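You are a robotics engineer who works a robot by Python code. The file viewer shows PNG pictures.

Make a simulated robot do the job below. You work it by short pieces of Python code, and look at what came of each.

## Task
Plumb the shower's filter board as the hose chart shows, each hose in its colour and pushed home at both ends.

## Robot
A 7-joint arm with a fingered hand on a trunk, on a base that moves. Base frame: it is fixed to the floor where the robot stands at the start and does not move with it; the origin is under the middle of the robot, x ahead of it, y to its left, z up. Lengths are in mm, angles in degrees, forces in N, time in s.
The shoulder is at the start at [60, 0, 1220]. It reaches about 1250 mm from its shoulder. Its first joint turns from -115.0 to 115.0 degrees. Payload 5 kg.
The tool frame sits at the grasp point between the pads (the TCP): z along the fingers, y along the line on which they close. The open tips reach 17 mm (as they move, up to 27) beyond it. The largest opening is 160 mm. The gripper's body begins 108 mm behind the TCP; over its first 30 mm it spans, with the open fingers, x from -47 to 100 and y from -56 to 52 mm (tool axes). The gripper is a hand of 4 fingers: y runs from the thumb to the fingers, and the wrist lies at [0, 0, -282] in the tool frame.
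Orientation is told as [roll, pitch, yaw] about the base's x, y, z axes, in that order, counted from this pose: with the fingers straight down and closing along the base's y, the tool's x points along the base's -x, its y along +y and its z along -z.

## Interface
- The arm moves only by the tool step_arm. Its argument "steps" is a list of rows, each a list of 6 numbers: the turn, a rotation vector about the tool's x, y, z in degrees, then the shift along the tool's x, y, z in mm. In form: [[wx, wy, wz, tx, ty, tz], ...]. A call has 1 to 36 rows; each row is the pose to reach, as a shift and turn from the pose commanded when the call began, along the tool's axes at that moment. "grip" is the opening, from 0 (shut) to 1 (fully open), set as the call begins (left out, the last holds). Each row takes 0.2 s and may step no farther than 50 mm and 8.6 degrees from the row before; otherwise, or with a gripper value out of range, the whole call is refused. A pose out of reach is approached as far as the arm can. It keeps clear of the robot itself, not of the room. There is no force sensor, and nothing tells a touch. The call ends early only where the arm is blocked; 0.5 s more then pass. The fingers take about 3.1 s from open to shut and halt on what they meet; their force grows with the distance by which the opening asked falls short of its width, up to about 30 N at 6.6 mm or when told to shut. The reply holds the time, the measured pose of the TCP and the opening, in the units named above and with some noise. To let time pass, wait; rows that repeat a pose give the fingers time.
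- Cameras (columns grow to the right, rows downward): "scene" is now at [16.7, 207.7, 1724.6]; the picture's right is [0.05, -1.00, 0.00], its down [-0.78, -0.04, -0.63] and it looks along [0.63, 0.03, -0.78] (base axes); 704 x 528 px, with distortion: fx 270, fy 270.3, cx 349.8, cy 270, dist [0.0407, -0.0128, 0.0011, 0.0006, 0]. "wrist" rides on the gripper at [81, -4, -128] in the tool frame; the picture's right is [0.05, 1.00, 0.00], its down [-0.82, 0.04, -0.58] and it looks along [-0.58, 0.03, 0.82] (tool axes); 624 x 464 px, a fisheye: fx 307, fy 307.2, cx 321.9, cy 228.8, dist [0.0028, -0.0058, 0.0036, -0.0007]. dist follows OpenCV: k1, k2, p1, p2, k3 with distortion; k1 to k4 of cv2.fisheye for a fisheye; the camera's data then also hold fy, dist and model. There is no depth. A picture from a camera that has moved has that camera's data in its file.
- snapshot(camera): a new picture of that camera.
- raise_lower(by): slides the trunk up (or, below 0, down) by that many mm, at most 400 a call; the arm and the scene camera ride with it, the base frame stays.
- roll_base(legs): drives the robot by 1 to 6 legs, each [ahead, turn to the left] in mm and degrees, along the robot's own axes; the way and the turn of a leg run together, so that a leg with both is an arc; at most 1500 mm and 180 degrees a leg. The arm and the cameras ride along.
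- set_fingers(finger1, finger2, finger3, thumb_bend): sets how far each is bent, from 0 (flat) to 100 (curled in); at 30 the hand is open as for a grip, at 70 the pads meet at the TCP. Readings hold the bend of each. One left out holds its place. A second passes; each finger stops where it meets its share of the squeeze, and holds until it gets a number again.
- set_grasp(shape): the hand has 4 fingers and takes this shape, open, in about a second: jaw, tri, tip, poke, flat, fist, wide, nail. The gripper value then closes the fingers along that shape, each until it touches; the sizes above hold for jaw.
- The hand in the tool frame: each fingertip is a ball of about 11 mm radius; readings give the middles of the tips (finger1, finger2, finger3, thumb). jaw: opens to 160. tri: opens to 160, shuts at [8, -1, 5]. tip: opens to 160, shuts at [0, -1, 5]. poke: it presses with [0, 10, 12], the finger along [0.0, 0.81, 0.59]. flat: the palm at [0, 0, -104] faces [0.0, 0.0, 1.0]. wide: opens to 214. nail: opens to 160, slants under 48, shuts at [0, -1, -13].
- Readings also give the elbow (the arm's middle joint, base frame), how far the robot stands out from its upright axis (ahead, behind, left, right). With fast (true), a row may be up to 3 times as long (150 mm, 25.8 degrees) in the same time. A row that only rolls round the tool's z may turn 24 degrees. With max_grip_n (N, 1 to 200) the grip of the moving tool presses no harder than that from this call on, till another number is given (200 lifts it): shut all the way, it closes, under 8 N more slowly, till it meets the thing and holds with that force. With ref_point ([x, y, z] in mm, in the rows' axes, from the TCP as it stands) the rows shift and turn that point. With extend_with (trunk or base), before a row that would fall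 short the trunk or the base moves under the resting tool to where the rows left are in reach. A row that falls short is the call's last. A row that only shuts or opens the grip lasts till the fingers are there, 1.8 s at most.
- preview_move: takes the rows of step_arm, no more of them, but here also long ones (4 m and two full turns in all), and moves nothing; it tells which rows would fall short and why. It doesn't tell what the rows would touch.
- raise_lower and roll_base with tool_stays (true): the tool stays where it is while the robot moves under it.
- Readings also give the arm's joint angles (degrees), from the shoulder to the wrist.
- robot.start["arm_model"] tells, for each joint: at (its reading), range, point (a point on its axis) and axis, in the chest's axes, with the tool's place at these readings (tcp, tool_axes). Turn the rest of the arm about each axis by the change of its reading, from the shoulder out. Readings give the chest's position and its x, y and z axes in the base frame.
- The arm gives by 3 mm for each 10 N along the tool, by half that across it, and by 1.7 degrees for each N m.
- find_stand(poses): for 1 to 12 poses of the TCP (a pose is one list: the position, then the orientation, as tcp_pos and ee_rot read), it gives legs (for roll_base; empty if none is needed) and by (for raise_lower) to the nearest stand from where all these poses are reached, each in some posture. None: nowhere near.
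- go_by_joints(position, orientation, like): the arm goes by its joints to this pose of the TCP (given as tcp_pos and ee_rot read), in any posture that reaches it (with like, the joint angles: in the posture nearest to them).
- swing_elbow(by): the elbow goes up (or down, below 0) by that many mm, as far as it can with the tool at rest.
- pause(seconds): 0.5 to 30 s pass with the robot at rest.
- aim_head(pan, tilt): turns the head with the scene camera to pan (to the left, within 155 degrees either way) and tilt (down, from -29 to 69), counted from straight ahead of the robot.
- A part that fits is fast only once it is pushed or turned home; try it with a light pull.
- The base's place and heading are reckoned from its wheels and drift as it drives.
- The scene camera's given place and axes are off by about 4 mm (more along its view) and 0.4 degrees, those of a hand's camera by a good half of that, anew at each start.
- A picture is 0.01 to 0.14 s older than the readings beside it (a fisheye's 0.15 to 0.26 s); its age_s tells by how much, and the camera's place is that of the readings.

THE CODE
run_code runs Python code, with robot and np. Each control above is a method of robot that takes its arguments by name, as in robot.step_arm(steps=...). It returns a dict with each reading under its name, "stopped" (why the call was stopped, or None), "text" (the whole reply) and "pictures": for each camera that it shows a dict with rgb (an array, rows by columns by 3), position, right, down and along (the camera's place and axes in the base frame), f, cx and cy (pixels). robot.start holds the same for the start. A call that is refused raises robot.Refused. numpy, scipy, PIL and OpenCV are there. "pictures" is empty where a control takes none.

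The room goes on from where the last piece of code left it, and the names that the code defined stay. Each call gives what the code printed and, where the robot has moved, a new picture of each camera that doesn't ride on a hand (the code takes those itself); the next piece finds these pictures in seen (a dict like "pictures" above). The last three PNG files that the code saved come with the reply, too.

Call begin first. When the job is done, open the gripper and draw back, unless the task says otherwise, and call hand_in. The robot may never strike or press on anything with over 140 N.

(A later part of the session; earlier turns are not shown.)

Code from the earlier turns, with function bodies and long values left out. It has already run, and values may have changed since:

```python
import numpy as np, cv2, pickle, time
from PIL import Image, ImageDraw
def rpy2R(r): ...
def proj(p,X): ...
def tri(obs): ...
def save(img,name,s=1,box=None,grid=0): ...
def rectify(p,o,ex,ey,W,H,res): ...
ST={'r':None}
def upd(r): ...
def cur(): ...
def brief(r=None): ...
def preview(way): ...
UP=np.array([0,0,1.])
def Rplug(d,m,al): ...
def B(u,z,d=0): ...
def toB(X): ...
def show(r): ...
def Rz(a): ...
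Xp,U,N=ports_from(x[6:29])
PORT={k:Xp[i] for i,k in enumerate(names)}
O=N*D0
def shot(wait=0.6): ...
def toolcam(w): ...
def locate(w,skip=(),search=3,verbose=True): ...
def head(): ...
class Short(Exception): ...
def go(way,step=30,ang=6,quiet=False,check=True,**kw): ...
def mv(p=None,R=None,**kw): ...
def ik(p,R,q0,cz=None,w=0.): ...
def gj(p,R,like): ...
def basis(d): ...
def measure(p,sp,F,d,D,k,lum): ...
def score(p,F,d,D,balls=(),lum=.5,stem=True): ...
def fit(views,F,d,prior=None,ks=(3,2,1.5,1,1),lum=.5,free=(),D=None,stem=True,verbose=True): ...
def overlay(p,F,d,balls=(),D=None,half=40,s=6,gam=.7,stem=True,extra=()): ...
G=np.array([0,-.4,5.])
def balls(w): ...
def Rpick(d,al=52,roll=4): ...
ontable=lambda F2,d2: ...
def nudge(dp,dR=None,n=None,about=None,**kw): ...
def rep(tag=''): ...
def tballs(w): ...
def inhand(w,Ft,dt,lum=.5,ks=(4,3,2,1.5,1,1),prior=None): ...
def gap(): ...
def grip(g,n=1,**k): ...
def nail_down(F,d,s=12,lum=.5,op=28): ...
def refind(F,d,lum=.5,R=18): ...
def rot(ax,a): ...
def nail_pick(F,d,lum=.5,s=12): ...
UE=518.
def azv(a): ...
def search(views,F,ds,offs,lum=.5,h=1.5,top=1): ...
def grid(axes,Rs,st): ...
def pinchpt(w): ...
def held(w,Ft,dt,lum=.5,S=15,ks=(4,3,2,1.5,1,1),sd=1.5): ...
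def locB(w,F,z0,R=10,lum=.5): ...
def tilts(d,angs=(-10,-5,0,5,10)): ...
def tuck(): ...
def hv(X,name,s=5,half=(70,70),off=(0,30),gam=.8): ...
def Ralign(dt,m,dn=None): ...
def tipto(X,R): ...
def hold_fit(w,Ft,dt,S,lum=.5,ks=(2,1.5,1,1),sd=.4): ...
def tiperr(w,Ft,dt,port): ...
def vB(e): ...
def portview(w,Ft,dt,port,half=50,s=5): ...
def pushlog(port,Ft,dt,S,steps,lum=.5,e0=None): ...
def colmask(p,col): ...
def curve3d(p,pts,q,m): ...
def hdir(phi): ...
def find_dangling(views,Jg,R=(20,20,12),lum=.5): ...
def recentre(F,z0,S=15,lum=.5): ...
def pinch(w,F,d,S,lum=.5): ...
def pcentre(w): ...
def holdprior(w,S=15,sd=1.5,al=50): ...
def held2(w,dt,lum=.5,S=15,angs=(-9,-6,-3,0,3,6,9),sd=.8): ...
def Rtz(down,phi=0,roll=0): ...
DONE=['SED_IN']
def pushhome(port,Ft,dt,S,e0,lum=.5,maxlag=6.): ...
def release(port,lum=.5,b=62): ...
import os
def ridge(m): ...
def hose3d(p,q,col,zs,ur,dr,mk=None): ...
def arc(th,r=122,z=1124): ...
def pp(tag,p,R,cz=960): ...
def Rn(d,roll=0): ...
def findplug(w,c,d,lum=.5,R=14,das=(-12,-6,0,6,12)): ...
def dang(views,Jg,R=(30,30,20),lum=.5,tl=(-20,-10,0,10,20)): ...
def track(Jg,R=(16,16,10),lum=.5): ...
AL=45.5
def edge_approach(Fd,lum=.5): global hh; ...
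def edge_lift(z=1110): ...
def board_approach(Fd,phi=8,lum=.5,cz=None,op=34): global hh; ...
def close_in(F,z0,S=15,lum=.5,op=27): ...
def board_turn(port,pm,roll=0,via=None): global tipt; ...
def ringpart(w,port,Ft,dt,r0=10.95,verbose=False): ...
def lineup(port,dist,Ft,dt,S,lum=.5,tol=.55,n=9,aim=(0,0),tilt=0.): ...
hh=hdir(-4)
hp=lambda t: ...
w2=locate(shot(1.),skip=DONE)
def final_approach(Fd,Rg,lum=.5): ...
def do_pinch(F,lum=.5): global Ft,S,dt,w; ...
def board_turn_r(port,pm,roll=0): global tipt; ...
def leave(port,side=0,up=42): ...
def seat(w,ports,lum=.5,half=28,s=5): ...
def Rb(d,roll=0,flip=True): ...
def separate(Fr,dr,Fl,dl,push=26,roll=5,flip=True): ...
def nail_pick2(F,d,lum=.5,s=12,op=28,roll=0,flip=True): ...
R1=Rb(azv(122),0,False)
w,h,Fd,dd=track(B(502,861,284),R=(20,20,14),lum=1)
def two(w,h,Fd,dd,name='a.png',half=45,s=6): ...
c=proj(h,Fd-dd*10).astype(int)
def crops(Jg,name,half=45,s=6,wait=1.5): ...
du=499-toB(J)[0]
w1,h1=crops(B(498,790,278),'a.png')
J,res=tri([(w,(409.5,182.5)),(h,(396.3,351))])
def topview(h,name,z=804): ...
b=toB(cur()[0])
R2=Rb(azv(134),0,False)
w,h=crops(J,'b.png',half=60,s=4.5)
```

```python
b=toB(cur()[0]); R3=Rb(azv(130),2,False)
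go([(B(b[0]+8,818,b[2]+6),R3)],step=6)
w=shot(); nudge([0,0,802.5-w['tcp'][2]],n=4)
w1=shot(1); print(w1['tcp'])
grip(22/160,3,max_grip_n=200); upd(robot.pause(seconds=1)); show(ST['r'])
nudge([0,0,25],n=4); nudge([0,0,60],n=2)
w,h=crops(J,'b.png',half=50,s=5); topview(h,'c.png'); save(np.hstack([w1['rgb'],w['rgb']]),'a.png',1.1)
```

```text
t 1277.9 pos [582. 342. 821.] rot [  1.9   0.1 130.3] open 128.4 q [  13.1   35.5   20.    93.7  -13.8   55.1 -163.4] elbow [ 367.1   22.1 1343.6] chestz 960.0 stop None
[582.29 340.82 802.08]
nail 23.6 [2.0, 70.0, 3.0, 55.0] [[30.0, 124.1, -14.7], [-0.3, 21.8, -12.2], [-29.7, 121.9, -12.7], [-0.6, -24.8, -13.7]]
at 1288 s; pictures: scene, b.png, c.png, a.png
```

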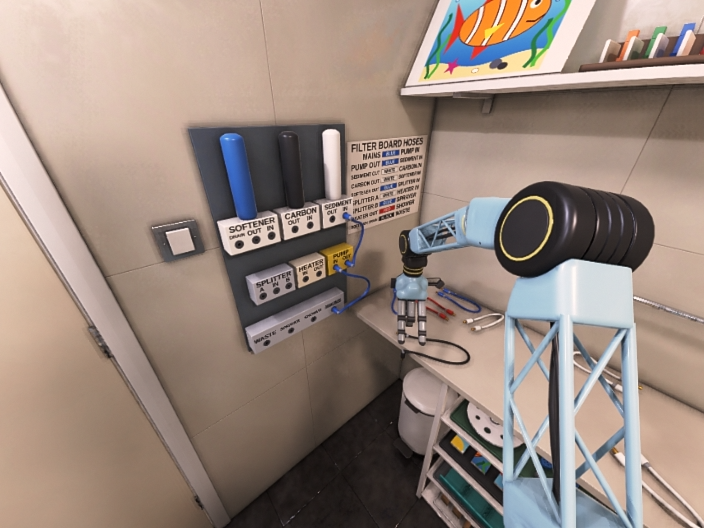

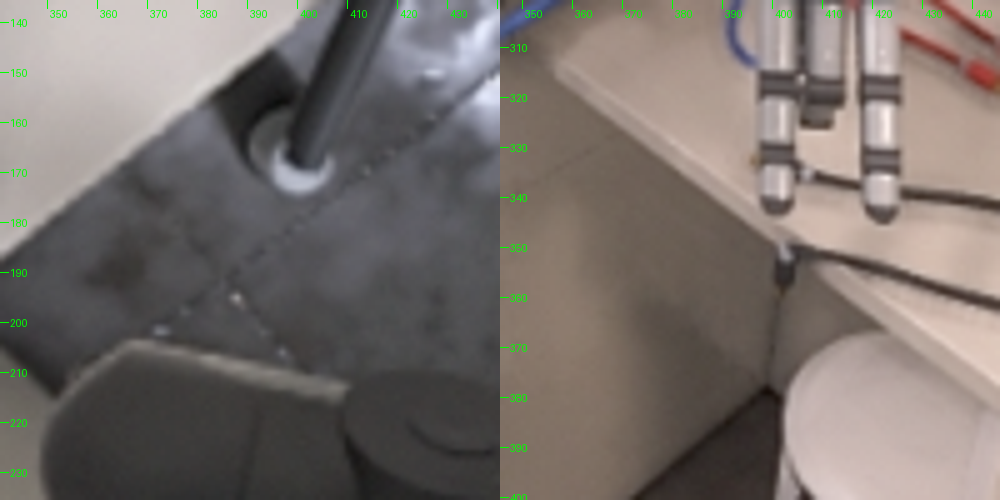

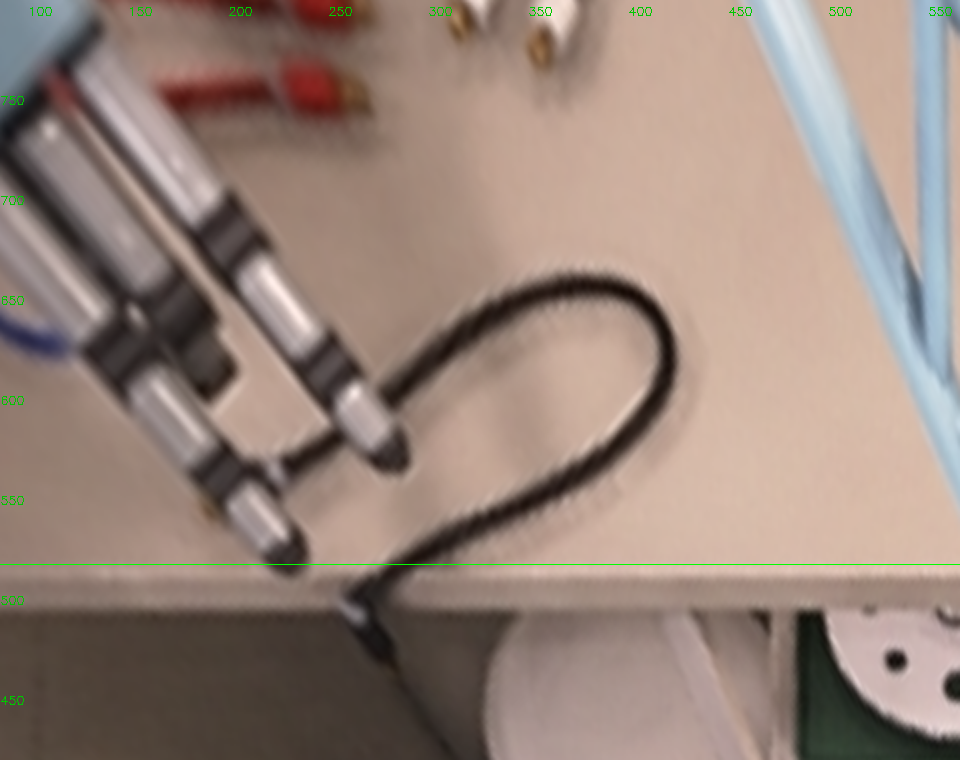

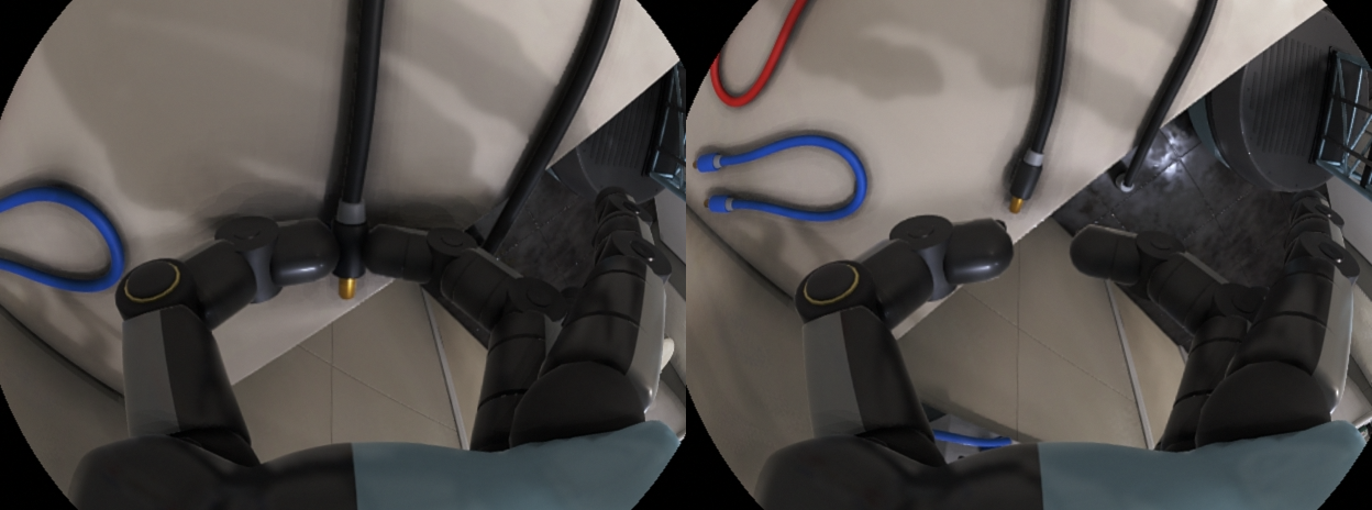

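```python
J,res=tri([(w,(400.5,168.5)),(h,(402.3,350))]); print(toB(J),res)
def edge_approach(Fd,lum=.5,az=-15,auto=True):
    global hh,w1,w2
    hh=azv(az); Rg=Rplug(-UP,-hh,AL); b=toB(Fd)
    mv(B(500,960,b[2]-20),None,quiet=True)
    upd(robot.set_grasp(shape='tip')); grip(36/160,3,max_grip_n=200)
    gj(B(470,960,b[2]),rpy2R([0,0,60]),[5,20,5,110,0,50,-100])
    gj(Fd+UP*130-hh*10,Rg,[-15,25,5,125,-85,50,-122])
    P=Fd+UP*15-Rg@G
    mv(P-hh*45+UP*45,Rg,quiet=True); w1=shot(1.)
    mv(P-hh*36,Rg,step=15); w2=shot(1.)
    F=find_dangling([w1,w2],Fd+UP*32,R=(6,6,5),lum=lum)
    save(np.hstack([overlay(v,F,-UP,balls(v),half=45,s=6,gam=.55) for v in (w1,w2)]),'a.png'); save(w2['rgb'],'b.png',1.2)
    return F
F=edge_approach(J-UP*32,lum=1)
```

```text
[500.15 800.79 250.94] [0.47 0.11]
t 1295.6 pos [496.6 311.  959.5] rot [-0.1  0.  60. ] open 36.5 q [  2.7  17.5   9.3 101.1  -3.3  61.6 -97.3] elbow [ 235.4  -27.7 1421.8] chestz 959.6 stop None
t 1298.7 pos [516.4 311.9 898.2] rot [  0.2  45.3 165.4] open 36.5 q [  -2.6   23.3   23.   115.6  -66.9   61.3 -141.8] elbow [ 248.    23.9 1401. ] chestz 960.0 stop None
t 1301.8 pos [487.  318.8 785.4] rot [ -0.3  45.6 164.9] open 36.5 q [  -7.1   33.3   21.5  118.9  -75.5   60.  -125.6] elbow [ 275.7   92.8 1358. ] chestz 960.2 stop None
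fit F [526.57 308.68 772.7 ] d [-0.005, 0.002, -1.0] n 154 med px 0.296 {}
score 9.65 F [500.31 772.7  250.66]
at 1303 s; pictures: scene, a.png, b.png
```

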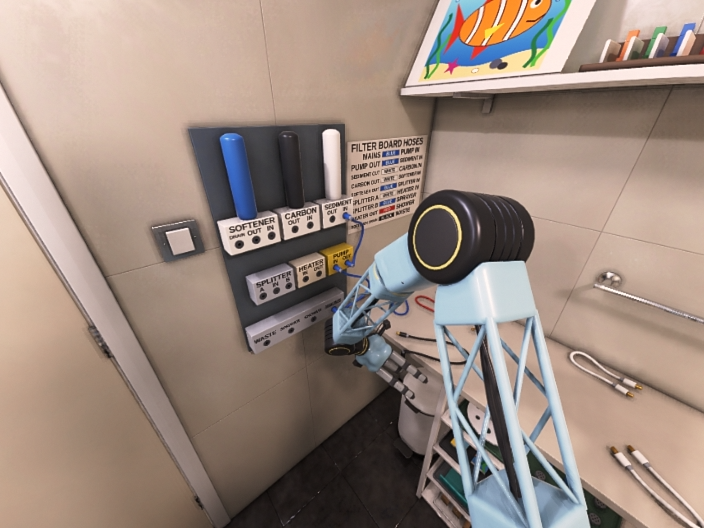

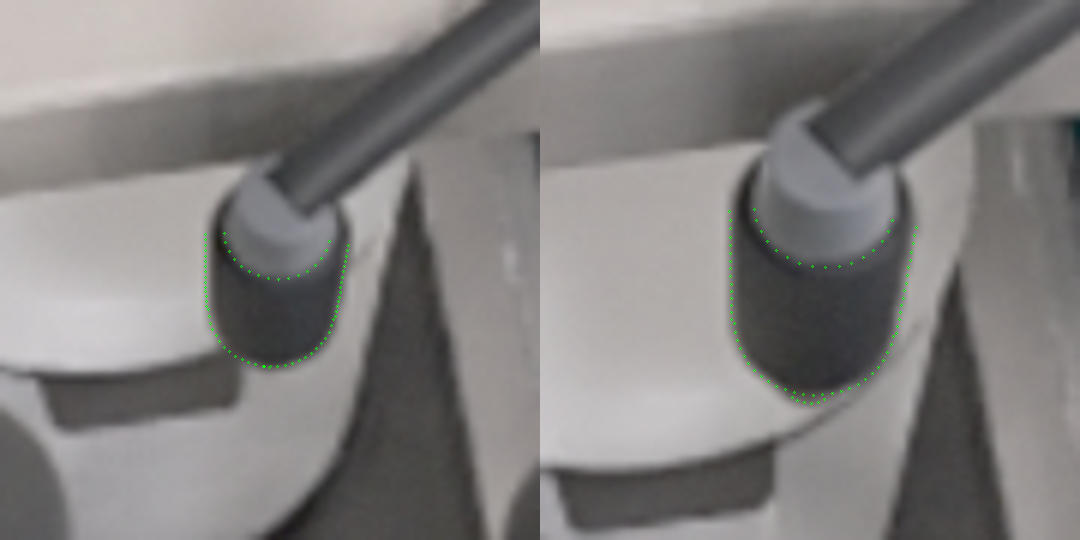

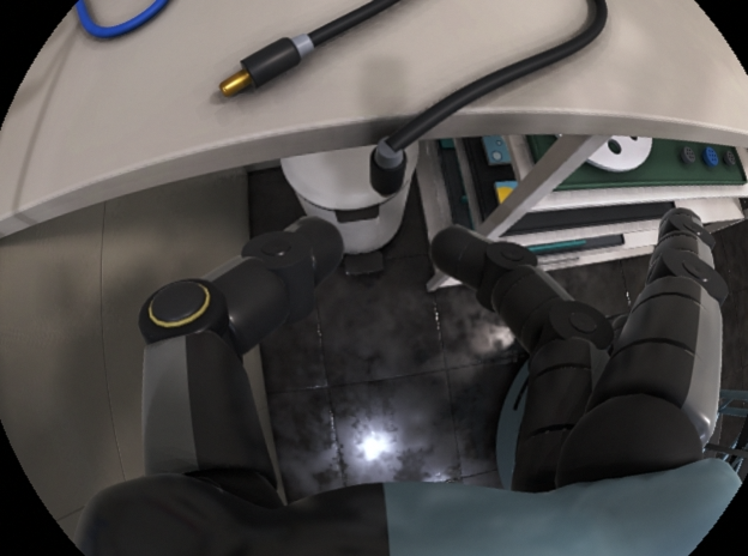

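```python
def close_in(F,z0,S=15,lum=.5,op=27,R=5):
    w=shot(); nudge(F+UP*S-pinchpt(w)-hh*18,n=4); grip(op/160,2)
    w=shot(1); F,d=locB(w,F,z0,R=R,lum=lum); nudge(F+UP*S-pinchpt(w),n=4)
    for it in range(6):
        w=shot(1); F,d=locB(w,F,z0,R=R-1,lum=lum); e=F+UP*S-pinchpt(w); print('  err',np.array([e@hh,e@np.cross(hh,UP),e[2]]))
        if abs(e@hh)<.6 and abs(e@np.cross(hh,UP))<1.2 and abs(e[2])<1.5: break
        if it<5: nudge(e*(.6 if np.linalg.norm(e)<2.5 else 1))
    return w,F,d
w,F,d=close_in(F,F[2],lum=1,R=3); S=float(pinchpt(w)[2]-F[2]); print('S',S)
save(overlay(w,F,d,balls(w),half=45,s=6,gam=.5),'a.png')
```

```text
fit F [527.43 308.83 771.75] d [-0.003, 0.004, -1.0] n 72 med px 0.182 {}
fit F [527.09 308.25 770.6 ] d [-0.003, 0.002, -1.0] n 72 med px 0.197 {}
  err [ 3.33 -0.06 -1.52]
fit F [528.04 308.27 770.82] d [-0.002, 0.002, -1.0] n 72 med px 0.185 {}
  err [ 2.55  0.14 -0.68]
fit F [527.96 308.26 770.96] d [-0.0, 0.003, -1.0] n 72 med px 0.164 {}
  err [ 2.62  0.17 -0.78]
fit F [527.54 308.49 770.83] d [-0.0, 0.002, -1.0] n 72 med px 0.179 {}
  err [ 2.59  0.11 -1.23]
fit F [527.79 308.31 770.21] d [0.001, 0.002, -1.0] n 72 med px 0.22 {}
  err [ 2.27  0.78 -0.92]
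fit F [527.72 308.24 770.11] d [-0.002, 0.001, -1.0] n 72 med px 0.265 {}
  err [ 1.99  0.72 -0.98]
S 15.982571822552586
at 1317 s; pictures: scene, a.png
```

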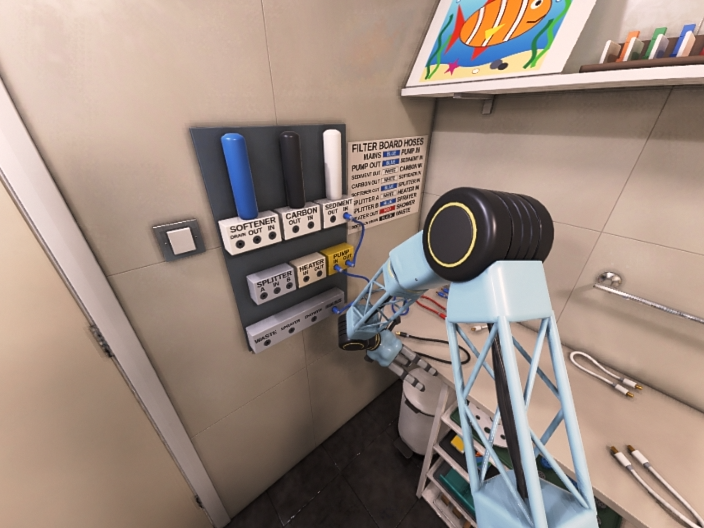

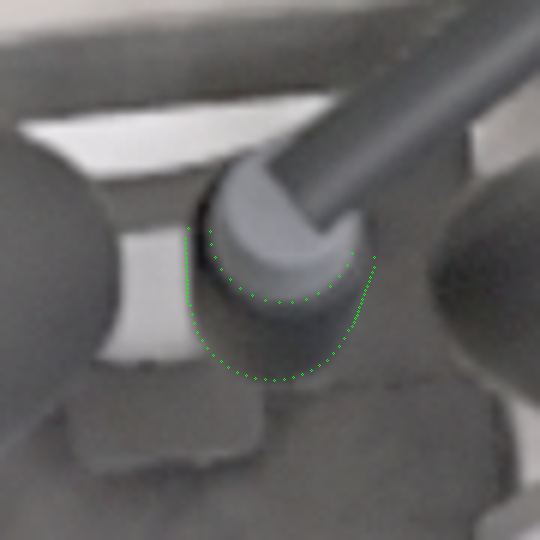

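```python
tw=w['tips']@w['R'].T+w['tcp']; print(toB(tw))
nudge(-hh*30,n=4); w=shot(); print(toB(w['tips']@w['R'].T+w['tcp']))
hh=azv(-3); Rg=Rplug(-UP,-hh,AL)
mv(F+UP*15-Rg@G-hh*30,Rg,step=10)
w=shot(1); F,d=locB(w,F,771.5,R=4,lum=1); print(toB(F))
save(overlay(w,F,d,balls(w),half=45,s=6,gam=.5),'a.png')
```

```text
[[489.   821.29 374.87]
 [496.82 785.34 273.17]
 [449.28 776.75 366.2 ]
 [501.4  787.9  224.84]]
[[469.5  817.75 372.96]
 [481.03 781.11 271.85]
 [430.34 772.92 363.25]
 [488.97 782.09 222.28]]
t 1319.4 pos [494.9 310.3 787.3] rot [  0.1  45.7 177. ] open 26.4 q [  -4.9   30.1   21.2  125.2  -86.4   52.9 -126.4] elbow [ 268.7   68.3 1372.7] chestz 960.3 stop None
fit F [527.94 308.1  770.76] d [-0.008, 0.002, -1.0] n 76 med px 0.224 {}
[501.71 770.76 251.13]
at 1320 s; pictures: scene, a.png
```

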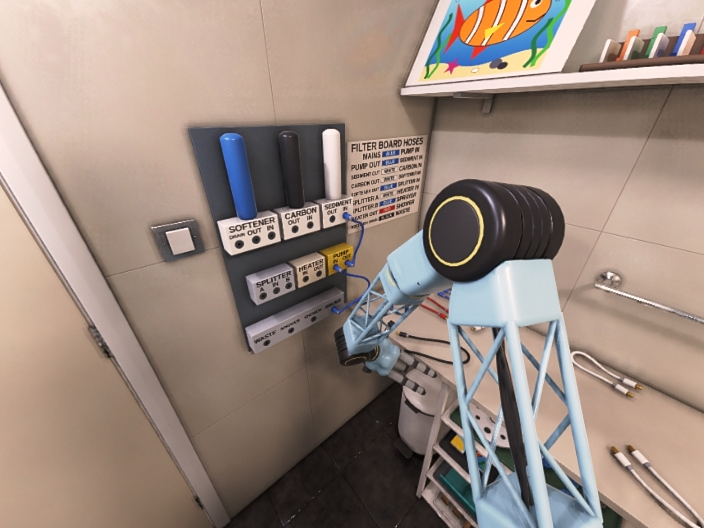

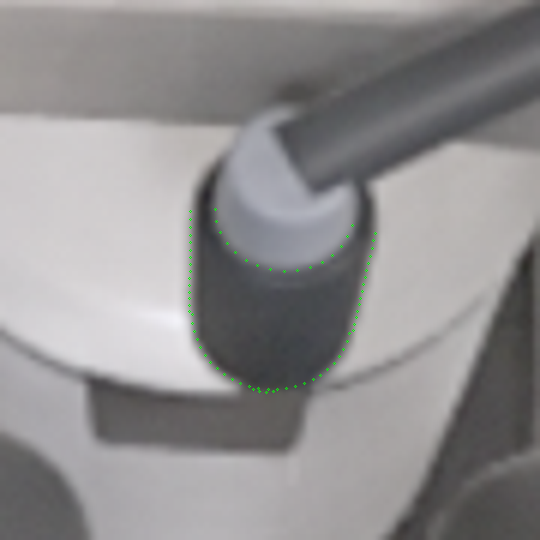

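```python
UE=514.5
def centre(F,z0,S=15,lum=.5,R=4):
    acc=0.
    for it in range(6):
        w=shot(1); F,d=locB(w,F,z0,R=R,lum=lum); e=F+UP*S-pinchpt(w); print('  err',np.array([e@hh,e@np.cross(hh,UP),e[2]]))
        if abs(e@hh)<.6 and abs(e@np.cross(hh,UP))<1.2 and abs(e[2])<1.5: break
        if it==5: break
        dp=e*(.6 if np.linalg.norm(e)<2.5 else 1)
        if it==0: pstart=pinchpt(w)
        if acc-(pinchpt(w)-pstart)@hh>2.5:
            nudge(-hh*4); print('  stalled: backed off'); raise Short('stall')
        acc+=dp@hh; nudge(dp)
    return w,F,d
def close_in(F,z0,S=15,lum=.5,op=27,R=5):
    w=shot(); nudge(F+UP*S-pinchpt(w)-hh*18,n=4); grip(op/160,2)
    w=shot(1); F,d=locB(w,F,z0,R=R,lum=lum); nudge(F+UP*S-pinchpt(w)-hh*.7,n=4)
    return centre(F,z0,S,lum,R-1)
w,F,d=close_in(F,771.,lum=1,R=3); S=float(pinchpt(w)[2]-F[2]); print('S',S)
save(overlay(w,F,d,balls(w),half=45,s=6,gam=.5),'a.png'); print(toB(w['tips']@w['R'].T+w['tcp']))
```

```text
fit F [527.34 308.71 771.19] d [-0.01, 0.0, -1.0] n 72 med px 0.139 {}
fit F [527.52 308.34 769.81] d [0.003, 0.008, -1.0] n 72 med px 0.157 {}
  err [ 1.15  0.44 -0.59]
fit F [528.42 308.48 769.45] d [0.001, 0.004, -1.0] n 72 med px 0.221 {}
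  err [ 0.4   0.   -0.52]
S 15.51747465032281
[[512.01 820.83 375.51]
 [502.86 784.34 274.1 ]
 [471.62 776.08 373.83]
 [500.65 785.39 223.94]]
at 1327 s; pictures: scene, a.png
```

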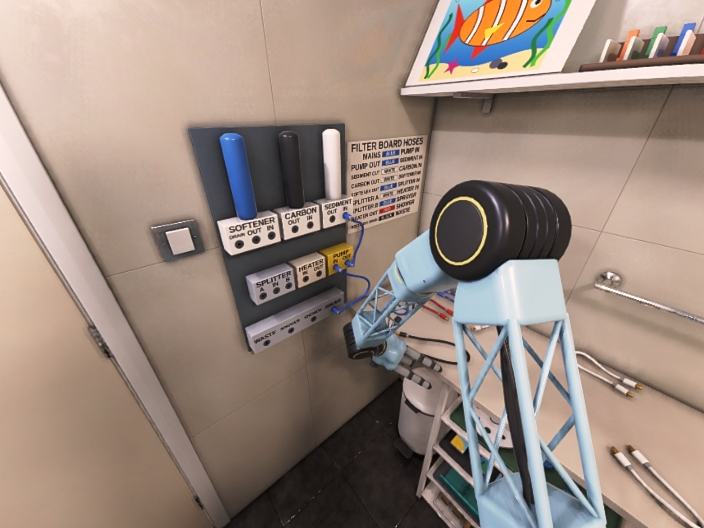

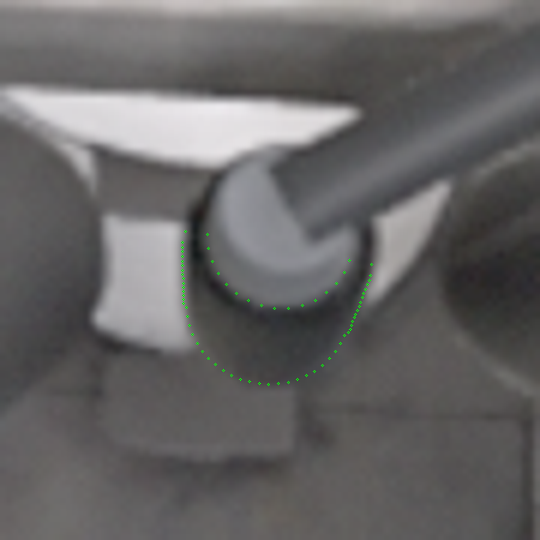

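```python
S=14.6
w,Ft,dt=pinch(w,F,d,S,lum=1)
save(overlay(toolcam(w),Ft,dt,tballs(w),half=40,s=6,gam=.5),'b.png')
nudge(-U*8,n=2)
edge_lift(z=1230)
w=shot(1.5); save(w['rgb'],'a.png',1.2); Ft,dt=held2(w,dt,lum=1,S=S)
save(overlay(toolcam(w),Ft,dt,tballs(w),half=40,s=6,gam=.5),'c.png')
```

```text
tip 11.3 [24.0, 68.0, 26.0, 67.0] [[30.0, 99.6, 2.4], [0.5, 14.6, 5.8], [-30.2, 96.0, 4.3], [1.0, -17.0, 3.4]]
   scores [np.float32(5.28), np.float32(5.28), np.float32(5.03), np.float32(5.28)]
fit F [-10.76  -1.09  14.3 ] d [-0.721, -0.063, 0.69] n 38 med px 0.135 {}
   alpha 46.3 yaw -3.6 s -15.0 off [-0.68 -0.27 -0.74] gap 31.7 tip [-20.86  -1.97  23.96]
fingers 132.9 [1.0, 68.0, 100.0, 67.0] [[30.0, 126.5, -16.5], [0.5, 14.6, 5.8], [-30.5, -24.9, -52.6], [1.0, -17.0, 3.4]]
t 1352.6 pos [ 557.4  326.5 1231. ] rot [ -0.3 -45.4  -2.3] open 132.9 q [ -6.4   6.4  12.4  92.  -46.4  67.8 -11. ] elbow [ 153.1  -76.5 1451.1] chestz 960.7 stop None
fingers 132.9 [1.0, 68.0, 100.0, 67.0] [[30.0, 126.5, -16.5], [0.5, 14.6, 5.8], [-30.5, -24.9, -52.6], [1.0, -17.0, 3.4]]
   scores [np.float32(7.82), np.float32(7.62), np.float32(7.82), np.float32(7.82)]
fit F [-10.98  -1.1   14.17] d [-0.73, -0.067, 0.68] n 38 med px 0.128 {}
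   alpha 47.1 yaw -3.9 s -15.1 off [-0.7  -0.2  -0.77] gap 31.7 tip [-21.21  -2.04  23.69]
at 1354 s; pictures: scene, b.png, a.png, c.png
```

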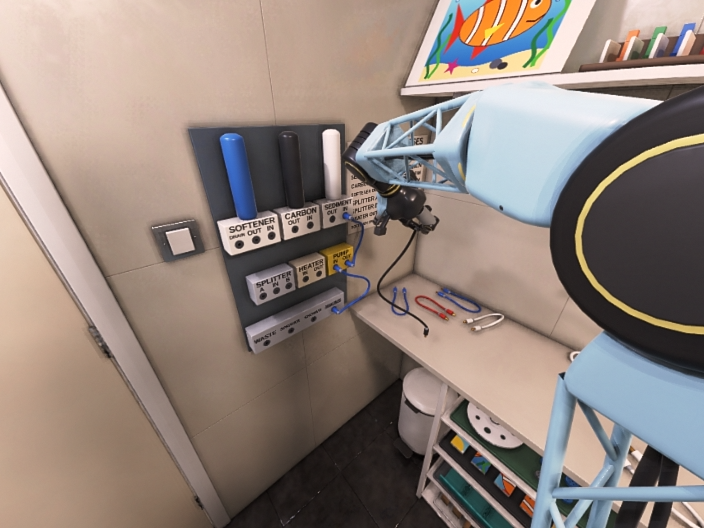

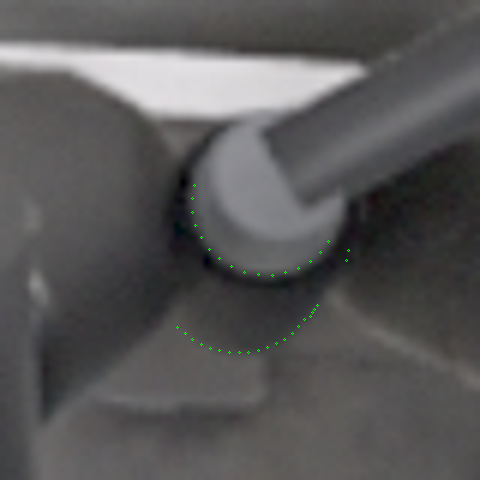

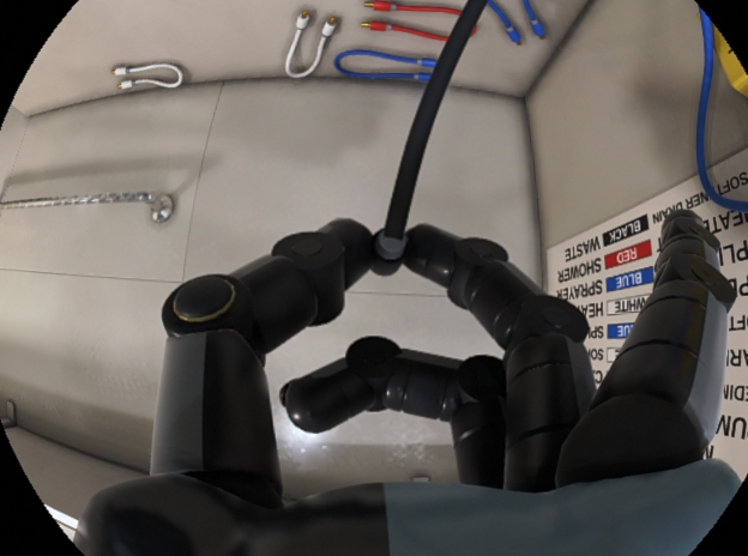

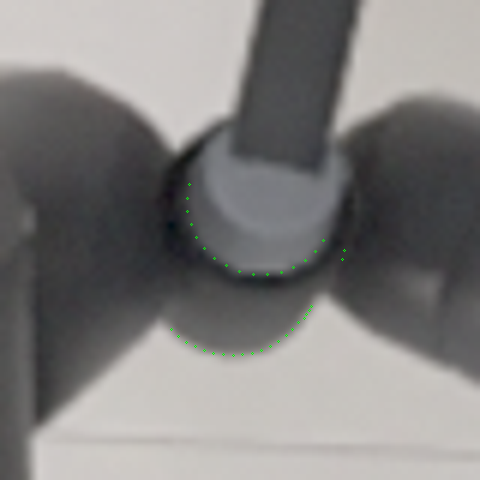

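```python
port='DRAIN'; Ri=Ralign(dt,UP); tipt=Ft+14*dt
way=[(B(490,1235,220),Rtz(45,-40)),(B(400,1240,190),Ri),(B(140,1235,150),Ri),(tipto(PORT[port]-N*45,Ri),Ri),(tipto(PORT[port]+N*15,Ri),Ri)]
print(preview(way)[:300])
for cz in (900,960,1020): 
    q,e=ik(way[-1][0],Ri,np.array([-35,10,0,95,0,30,-90.]),cz,.01); print(cz,q.round(0),e)
    q,e=ik(way[2][0],Ri,np.array([-35,10,0,95,0,30,-90.]),cz,.01); print(cz,q.round(0),e)
for cz in (660,720): 
    q,e=ik(PORT['WASTE']-N*18,Ri,np.array([-35,10,0,95,0,30,-90.]),cz,.01); print('waste',cz,q.round(0),e)
    q,e=ik(B(150,890,100),Rtz(18,0,179),np.array([-35,10,0,95,90,10,0.]),cz,.01); print('waste roll',cz,q.round(0),e)
```

```text
every row is in reach
fingertips at the last pose, as now bent (base frame): [[43.0, 542.0, 1207.0], [154.0, 577.0, 1218.0], [190.0, 560.0, 1283.0], [186.0, 575.0, 1222.0]]
900 [-37.   5.   2.  86.   1.  46. -97.] 0.0007077086582608447
900 [ -38.  -10.   -1.  101.    3.   47. -100.] 0.0006475554814009245
960 [-37.   5.   3.  94.   1.  39. -97.] 0.0004185630129815475
960 [ -38.  -11.   -2.  108.    3.   40. -101.] 0.0007642258744230716
1020 [-36.   5.   3. 100.   1.  31. -97.] 0.00044762952548390905
1020 [ -39.  -10.   -2.  115.    4.   32. -101.] 0.0010519103868259878
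waste 660 [ -35.    5.    2.   99.    3.   34. -100.] 0.0006659717652132333
waste roll 660 [ -7. -10.  25. 128. 137.  15. -47.] 0.01273775633614563
waste 720 [ -35.    6.    3.  105.    3.   26. -100.] 0.0009710602031852216
waste roll 720 [-14.  -6.  19. 133. 159.  21. -71.] 0.013529940882060321
at 1358 s; pictures: scene
```

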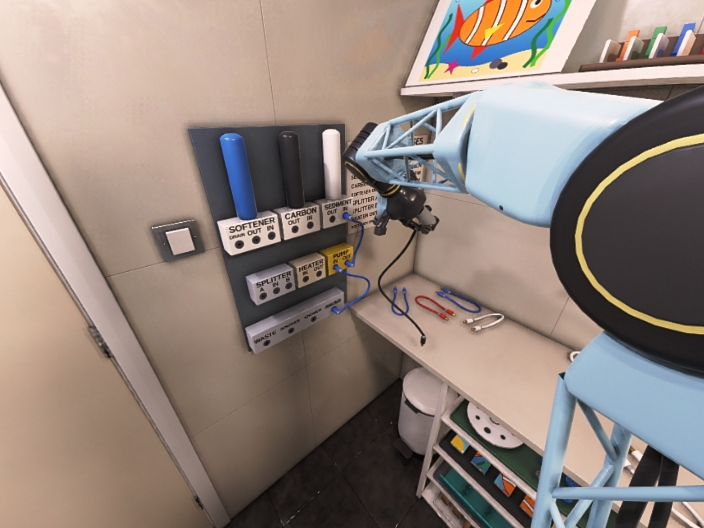

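```python
go([(B(490,1240,220),Rtz(45,-40)),(B(400,1245,180),Ri),(B(250,1245,150),Ri),(B(140,1245,135),Ri)],step=14,ang=4)
upd(robot.pause(seconds=3))
w=locate(shot(1),skip=DONE); save(w['rgb'],'a.png',1.2); hv(B(130,1080,100),'b.png',3,half=(110,130),off=(0,10));
```

```text
t 1367.7 pos [ 174.3  453.6 1246.1] rot [ -4.7 -42.6  92.4] open 132.9 q [ -17.1   -9.5   16.8  105.3    9.8   41.4 -105.5] elbow [  70.  -194.4 1458.1] chestz 959.9 stop None
ports 6 corr [-0.29 -0.09 -0.09 -0.01  0.02  0.01] res 0.016
at 1372 s; pictures: scene, a.png, b.png
```

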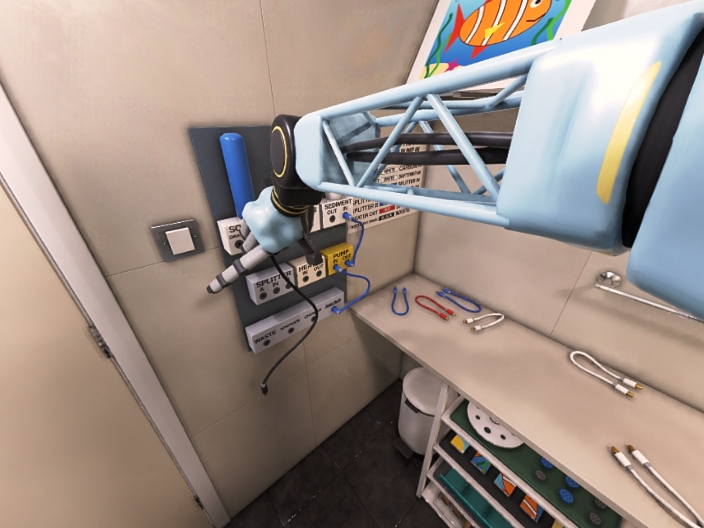

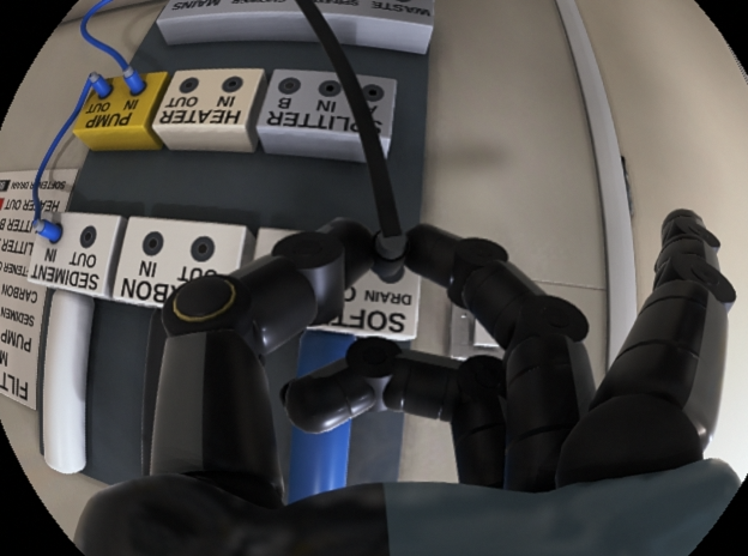

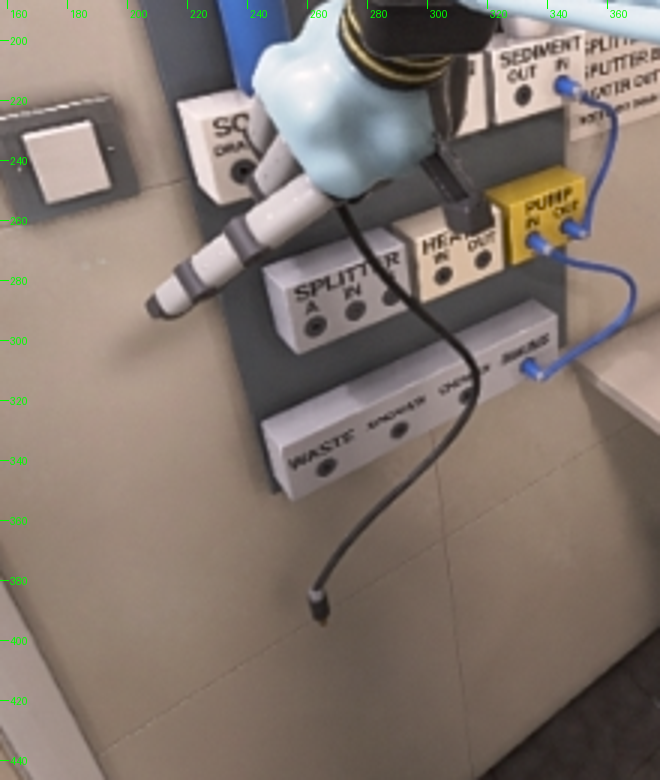

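```python
def hcrop(X,half=(75,125),s=2):
    h=head(); c=proj(h,X).astype(int); im=h['rgb'][max(0,c[1]-half[1]):c[1]+half[1],c[0]-half[0]:c[0]+half[0]]
    return cv2.resize((255*(im/255.)**.8).astype(np.uint8),None,fx=s,fy=s,interpolation=cv2.INTER_CUBIC)
Xc=B(150,1050,130); ims=[hcrop(Xc)]
upd(robot.pause(seconds=3)); ims.append(hcrop(Xc))
p0,R0_=cur()
go([(p0,Rz(-30)@R0_)],ang=6,quiet=True); ims.append(hcrop(Xc))
upd(robot.pause(seconds=2)); ims.append(hcrop(Xc))
upd(robot.pause(seconds=2)); ims.append(hcrop(Xc))
save(np.hstack(ims),'a.png')
```

```text
at 1381 s; pictures: scene, a.png
```

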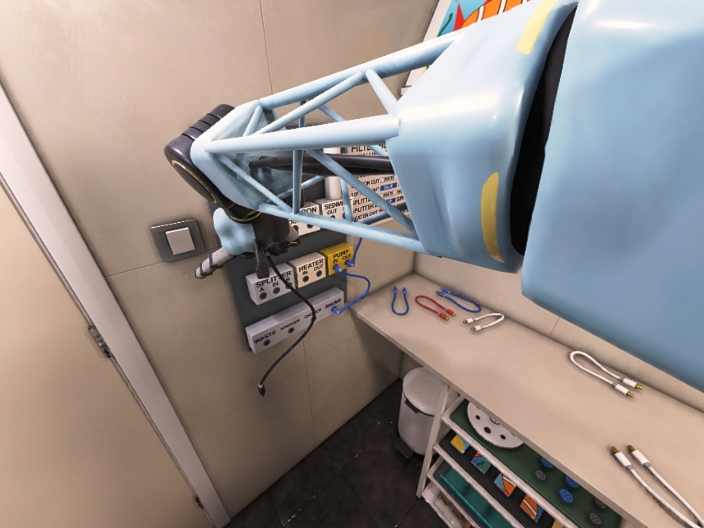

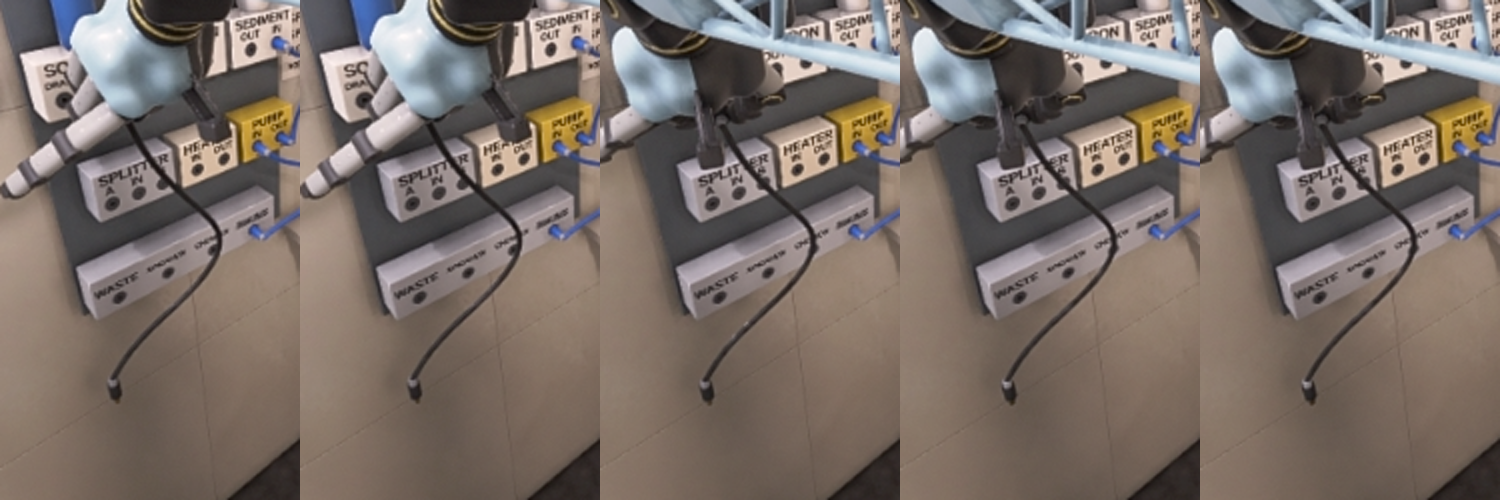

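```python
go([(B(140,1245,135),Ri)],ang=6,quiet=True)
ims=[]; Xc=B(70,1050,100)
for way in ([(60,140),(10,130)],[(-20,105),(-15,75)],[(20,62),(70,62)],[(124,62)]):
    go([(B(u_,1245,d_),Ri) for u_,d_ in way],step=16,quiet=True); ims.append(hcrop(Xc,(95,135),1.8))
save(np.hstack(ims),'a.png'); brief()
```

```text
t 1390.0 pos [ 164.1  525.2 1245.3] rot [ -4.4 -43.   92.6] open 132.8 q [-11.7  -1.1  26.8  97.3   3.1  40.6 -98.6] elbow [ 102.  -123.  1458.4] chestz 959.9 stop None
at 1390 s; pictures: scene, a.png
```

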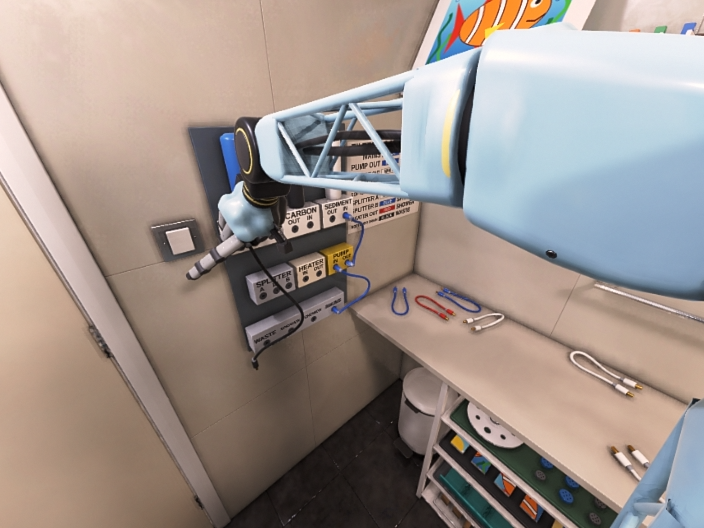

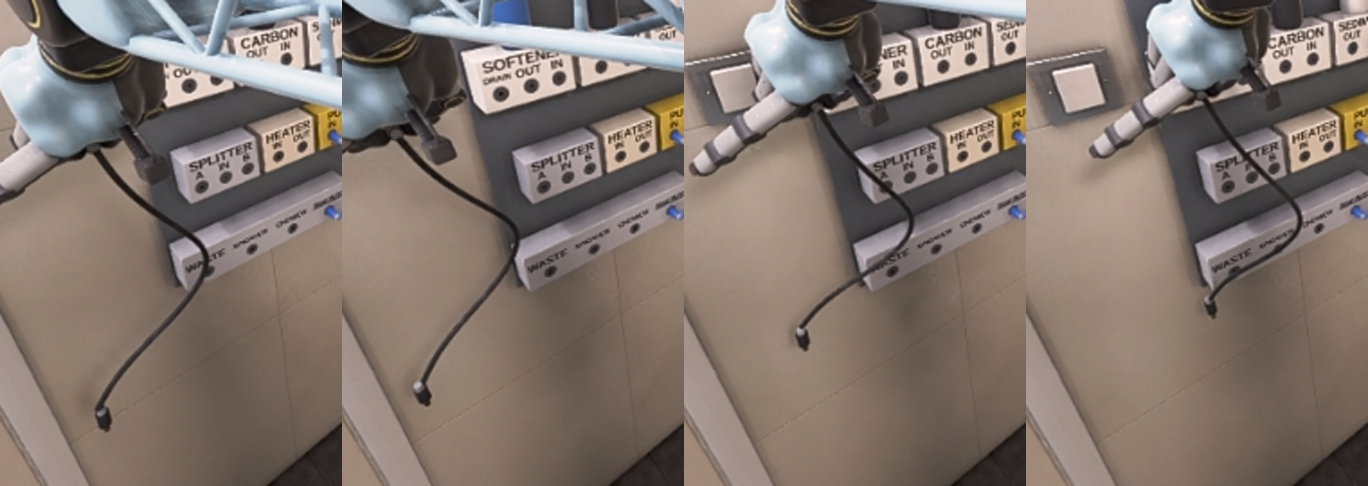

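```python
ims=[]; Xc=B(110,1050,80)
loop=[(124,75),(220,75),(225,145),(100,140),(-10,135),(-15,72),(124,70)]
for k in range(2):
    go([(B(u_,1245,d_),Ri) for u_,d_ in loop],step=20,quiet=True); w=shot(1.5); ims.append(np.vstack([hcrop(Xc,(104,125),2),cv2.resize(w['rgb'],(416,309))]))
save(np.hstack(ims),'a.png'); brief()
```

```text
t 1411.7 pos [ 164.   517.3 1246.6] rot [ -4.6 -42.9  92.6] open 132.8 q [ -4.4  -2.3  33.2  98.3   4.8  40.6 -99.9] elbow [  93.2 -131.6 1457.2] chestz 959.8 stop None
at 1412 s; pictures: scene, a.png
```

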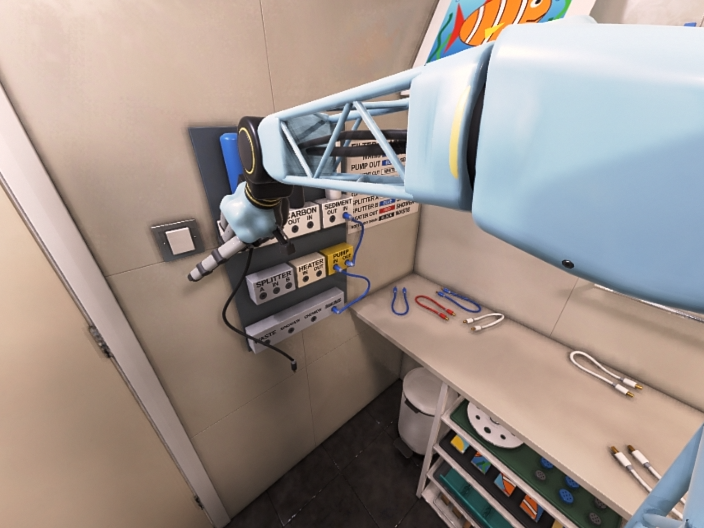

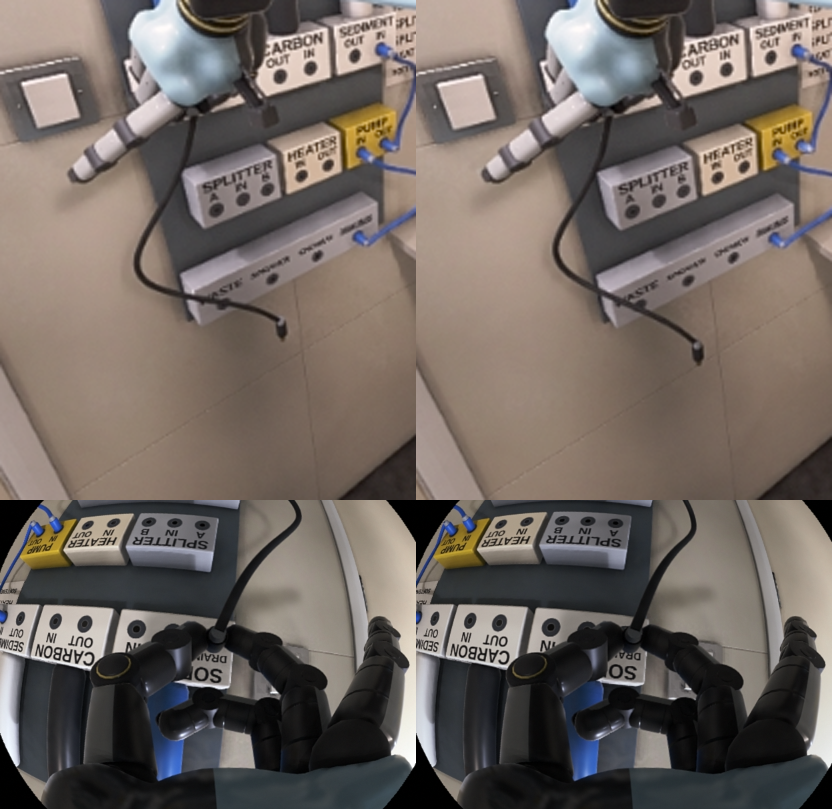

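```python
FIX=[False]
def hold_fit(w,Ft,dt,S,lum=.5,ks=(2,1.5,1,1),sd=.4):
    if FIX[0]: return Ft,dt
    tc=toolcam(w); return fit([(tc,tballs(w))],Ft,dt,ks=ks,lum=lum,prior=holdprior(w,S,sd),verbose=False)[:2]
S=15.; ims=[]; fits=[]
for X in (B(145,1208,22),B(103,1207,14)):
    mv(tipto(X,Ri),Ri,step=12,quiet=True); w=shot(1.); f_=held2(w,dt,lum=1,S=S); fits.append(f_)
    ims.append(overlay(toolcam(w),*f_,tballs(w),half=40,s=6,gam=.5))
save(np.hstack(ims),'a.png')
```

```text
scores [np.float32(6.75), np.float32(6.75), np.float32(6.75), np.float32(6.75)]
fit F [-11.09  -1.1   14.4 ] d [-0.751, -0.07, 0.657] n 36 med px 0.121 {}
   alpha 48.8 yaw -4.0 s -15.3 off [-0.32 -0.13 -0.38] gap 31.7 tip [-21.6   -2.08  23.6 ]
   scores [np.float32(6.3), np.float32(6.29), np.float32(6.29), np.float32(6.29)]
fit F [-11.    -1.51  14.52] d [-0.747, -0.086, 0.66] n 37 med px 0.162 {}
   alpha 48.5 yaw -4.9 s -15.4 off [-0.25 -0.31 -0.32] gap 31.7 tip [-21.46  -2.71  23.76]
at 1419 s; pictures: scene, a.png
```

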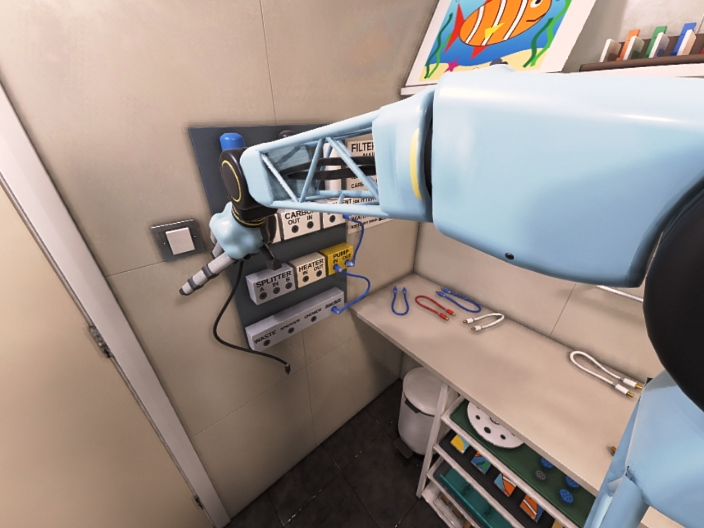

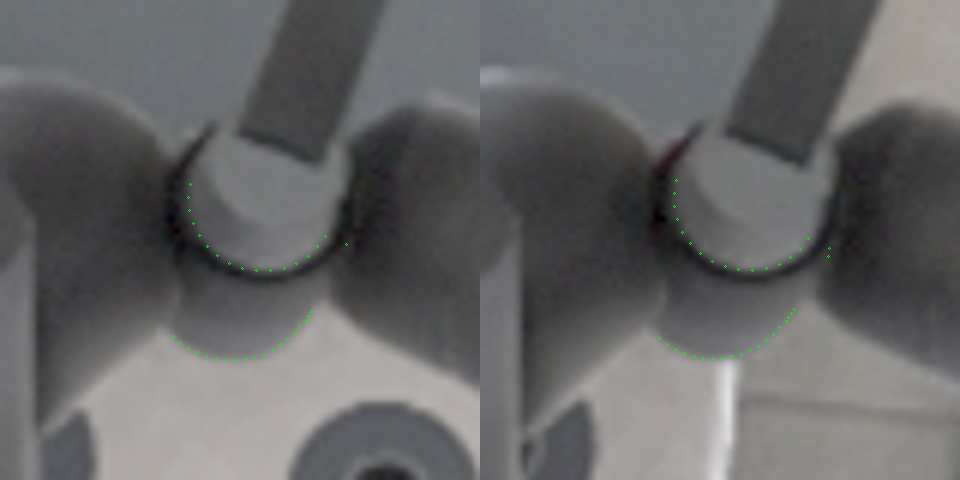

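```python
Ft,dt=fits[0]; FIX[0]=True; Ri=Ralign(dt,UP); tipt=Ft+14*dt
mv(tipto(PORT[port]-N*15,Ri),Ri,step=10,quiet=True)
w,Ft,dt,e=lineup(port,14,Ft,dt,S,lum=1,tol=1.)
w,Ft,dt,e=lineup(port,3,Ft,dt,S,lum=1,aim=(0,.4),tol=.6)
save(portview(w,Ft,dt,port),'b.png')
ok,w,Ft,dt,lag=pushhome(port,Ft,dt,S,e[2],lum=1); print(ok)
```

```text
tip [-0.45  1.13 14.62] ang [0.15 0.21] ports 7.5 gap 31.7
  tip [-0.1  -0.79 13.31] ang [0.13 0.18] ports 7.5 gap 31.7
  tip [-0.11 -0.77 13.3 ] ang [0.13 0.18] ports 7.5 gap 31.7
  tip [0.42 0.3  3.23] ang [0.14 0.14] ports 8.5 gap 31.7
  cmd 3.0 lag 0.2 hand [-0.    1.11  0.4 ] seen [-0.    1.11  0.4 ] ang [0.14 0.21] gap 31.7 np 8
  cmd 6.0 lag 0.6 hand [ 0.44  0.71 -2.19] seen [ 0.44  0.71 -2.19] ang [0.16 0.17] gap 31.7 np 8
  cmd 9.0 lag 0.8 hand [-0.    0.21 -4.97] seen [-0.    0.21 -4.97] ang [0.1  0.14] gap 31.7 np 8
  cmd 12.0 lag 2.0 hand [ 0.14  0.17 -6.82] seen [ 0.14  0.17 -6.82] ang [0.07 0.07] gap 31.7 np 8
  cmd 15.0 lag 2.1 hand [ 0.07  0.26 -9.71] seen [ 0.07  0.26 -9.71] ang [0.09 0.03] gap 31.7 np 8
  cmd 17.0 lag 3.4 hand [  0.09   0.23 -10.34] seen [  0.09   0.23 -10.34] ang [0.05 0.  ] gap 31.7 np 8
  cmd 19.0 lag 4.2 hand [  0.09  -0.01 -11.58] seen [  0.09  -0.01 -11.58] ang [0.09 0.01] gap 31.7 np 8
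  cmd 21.0 lag 3.8 hand [ -0.02   0.06 -13.99] seen [ -0.02   0.06 -13.99] ang [ 0.18 -0.02] gap 31.7 np 6
  cmd 23.0 lag 5.4 hand [  0.13   0.03 -14.34] seen [  0.13   0.03 -14.34] ang [ 0.39 -0.21] gap 31.7 np 6
  cmd 25.0 lag 7.3 hand [  0.24   0.01 -14.42] seen [  0.24   0.01 -14.42] ang [ 0.51 -0.34] gap 31.7 np 6
  cmd 15.5 lag -1.1 hand [ -0.33  -0.58 -13.36] seen [ -0.33  -0.58 -13.36] ang [0.02 0.35] gap 32.5 np 6
  pull test: fast 1.07
True
at 1443 s; pictures: scene, b.png, a.png
```

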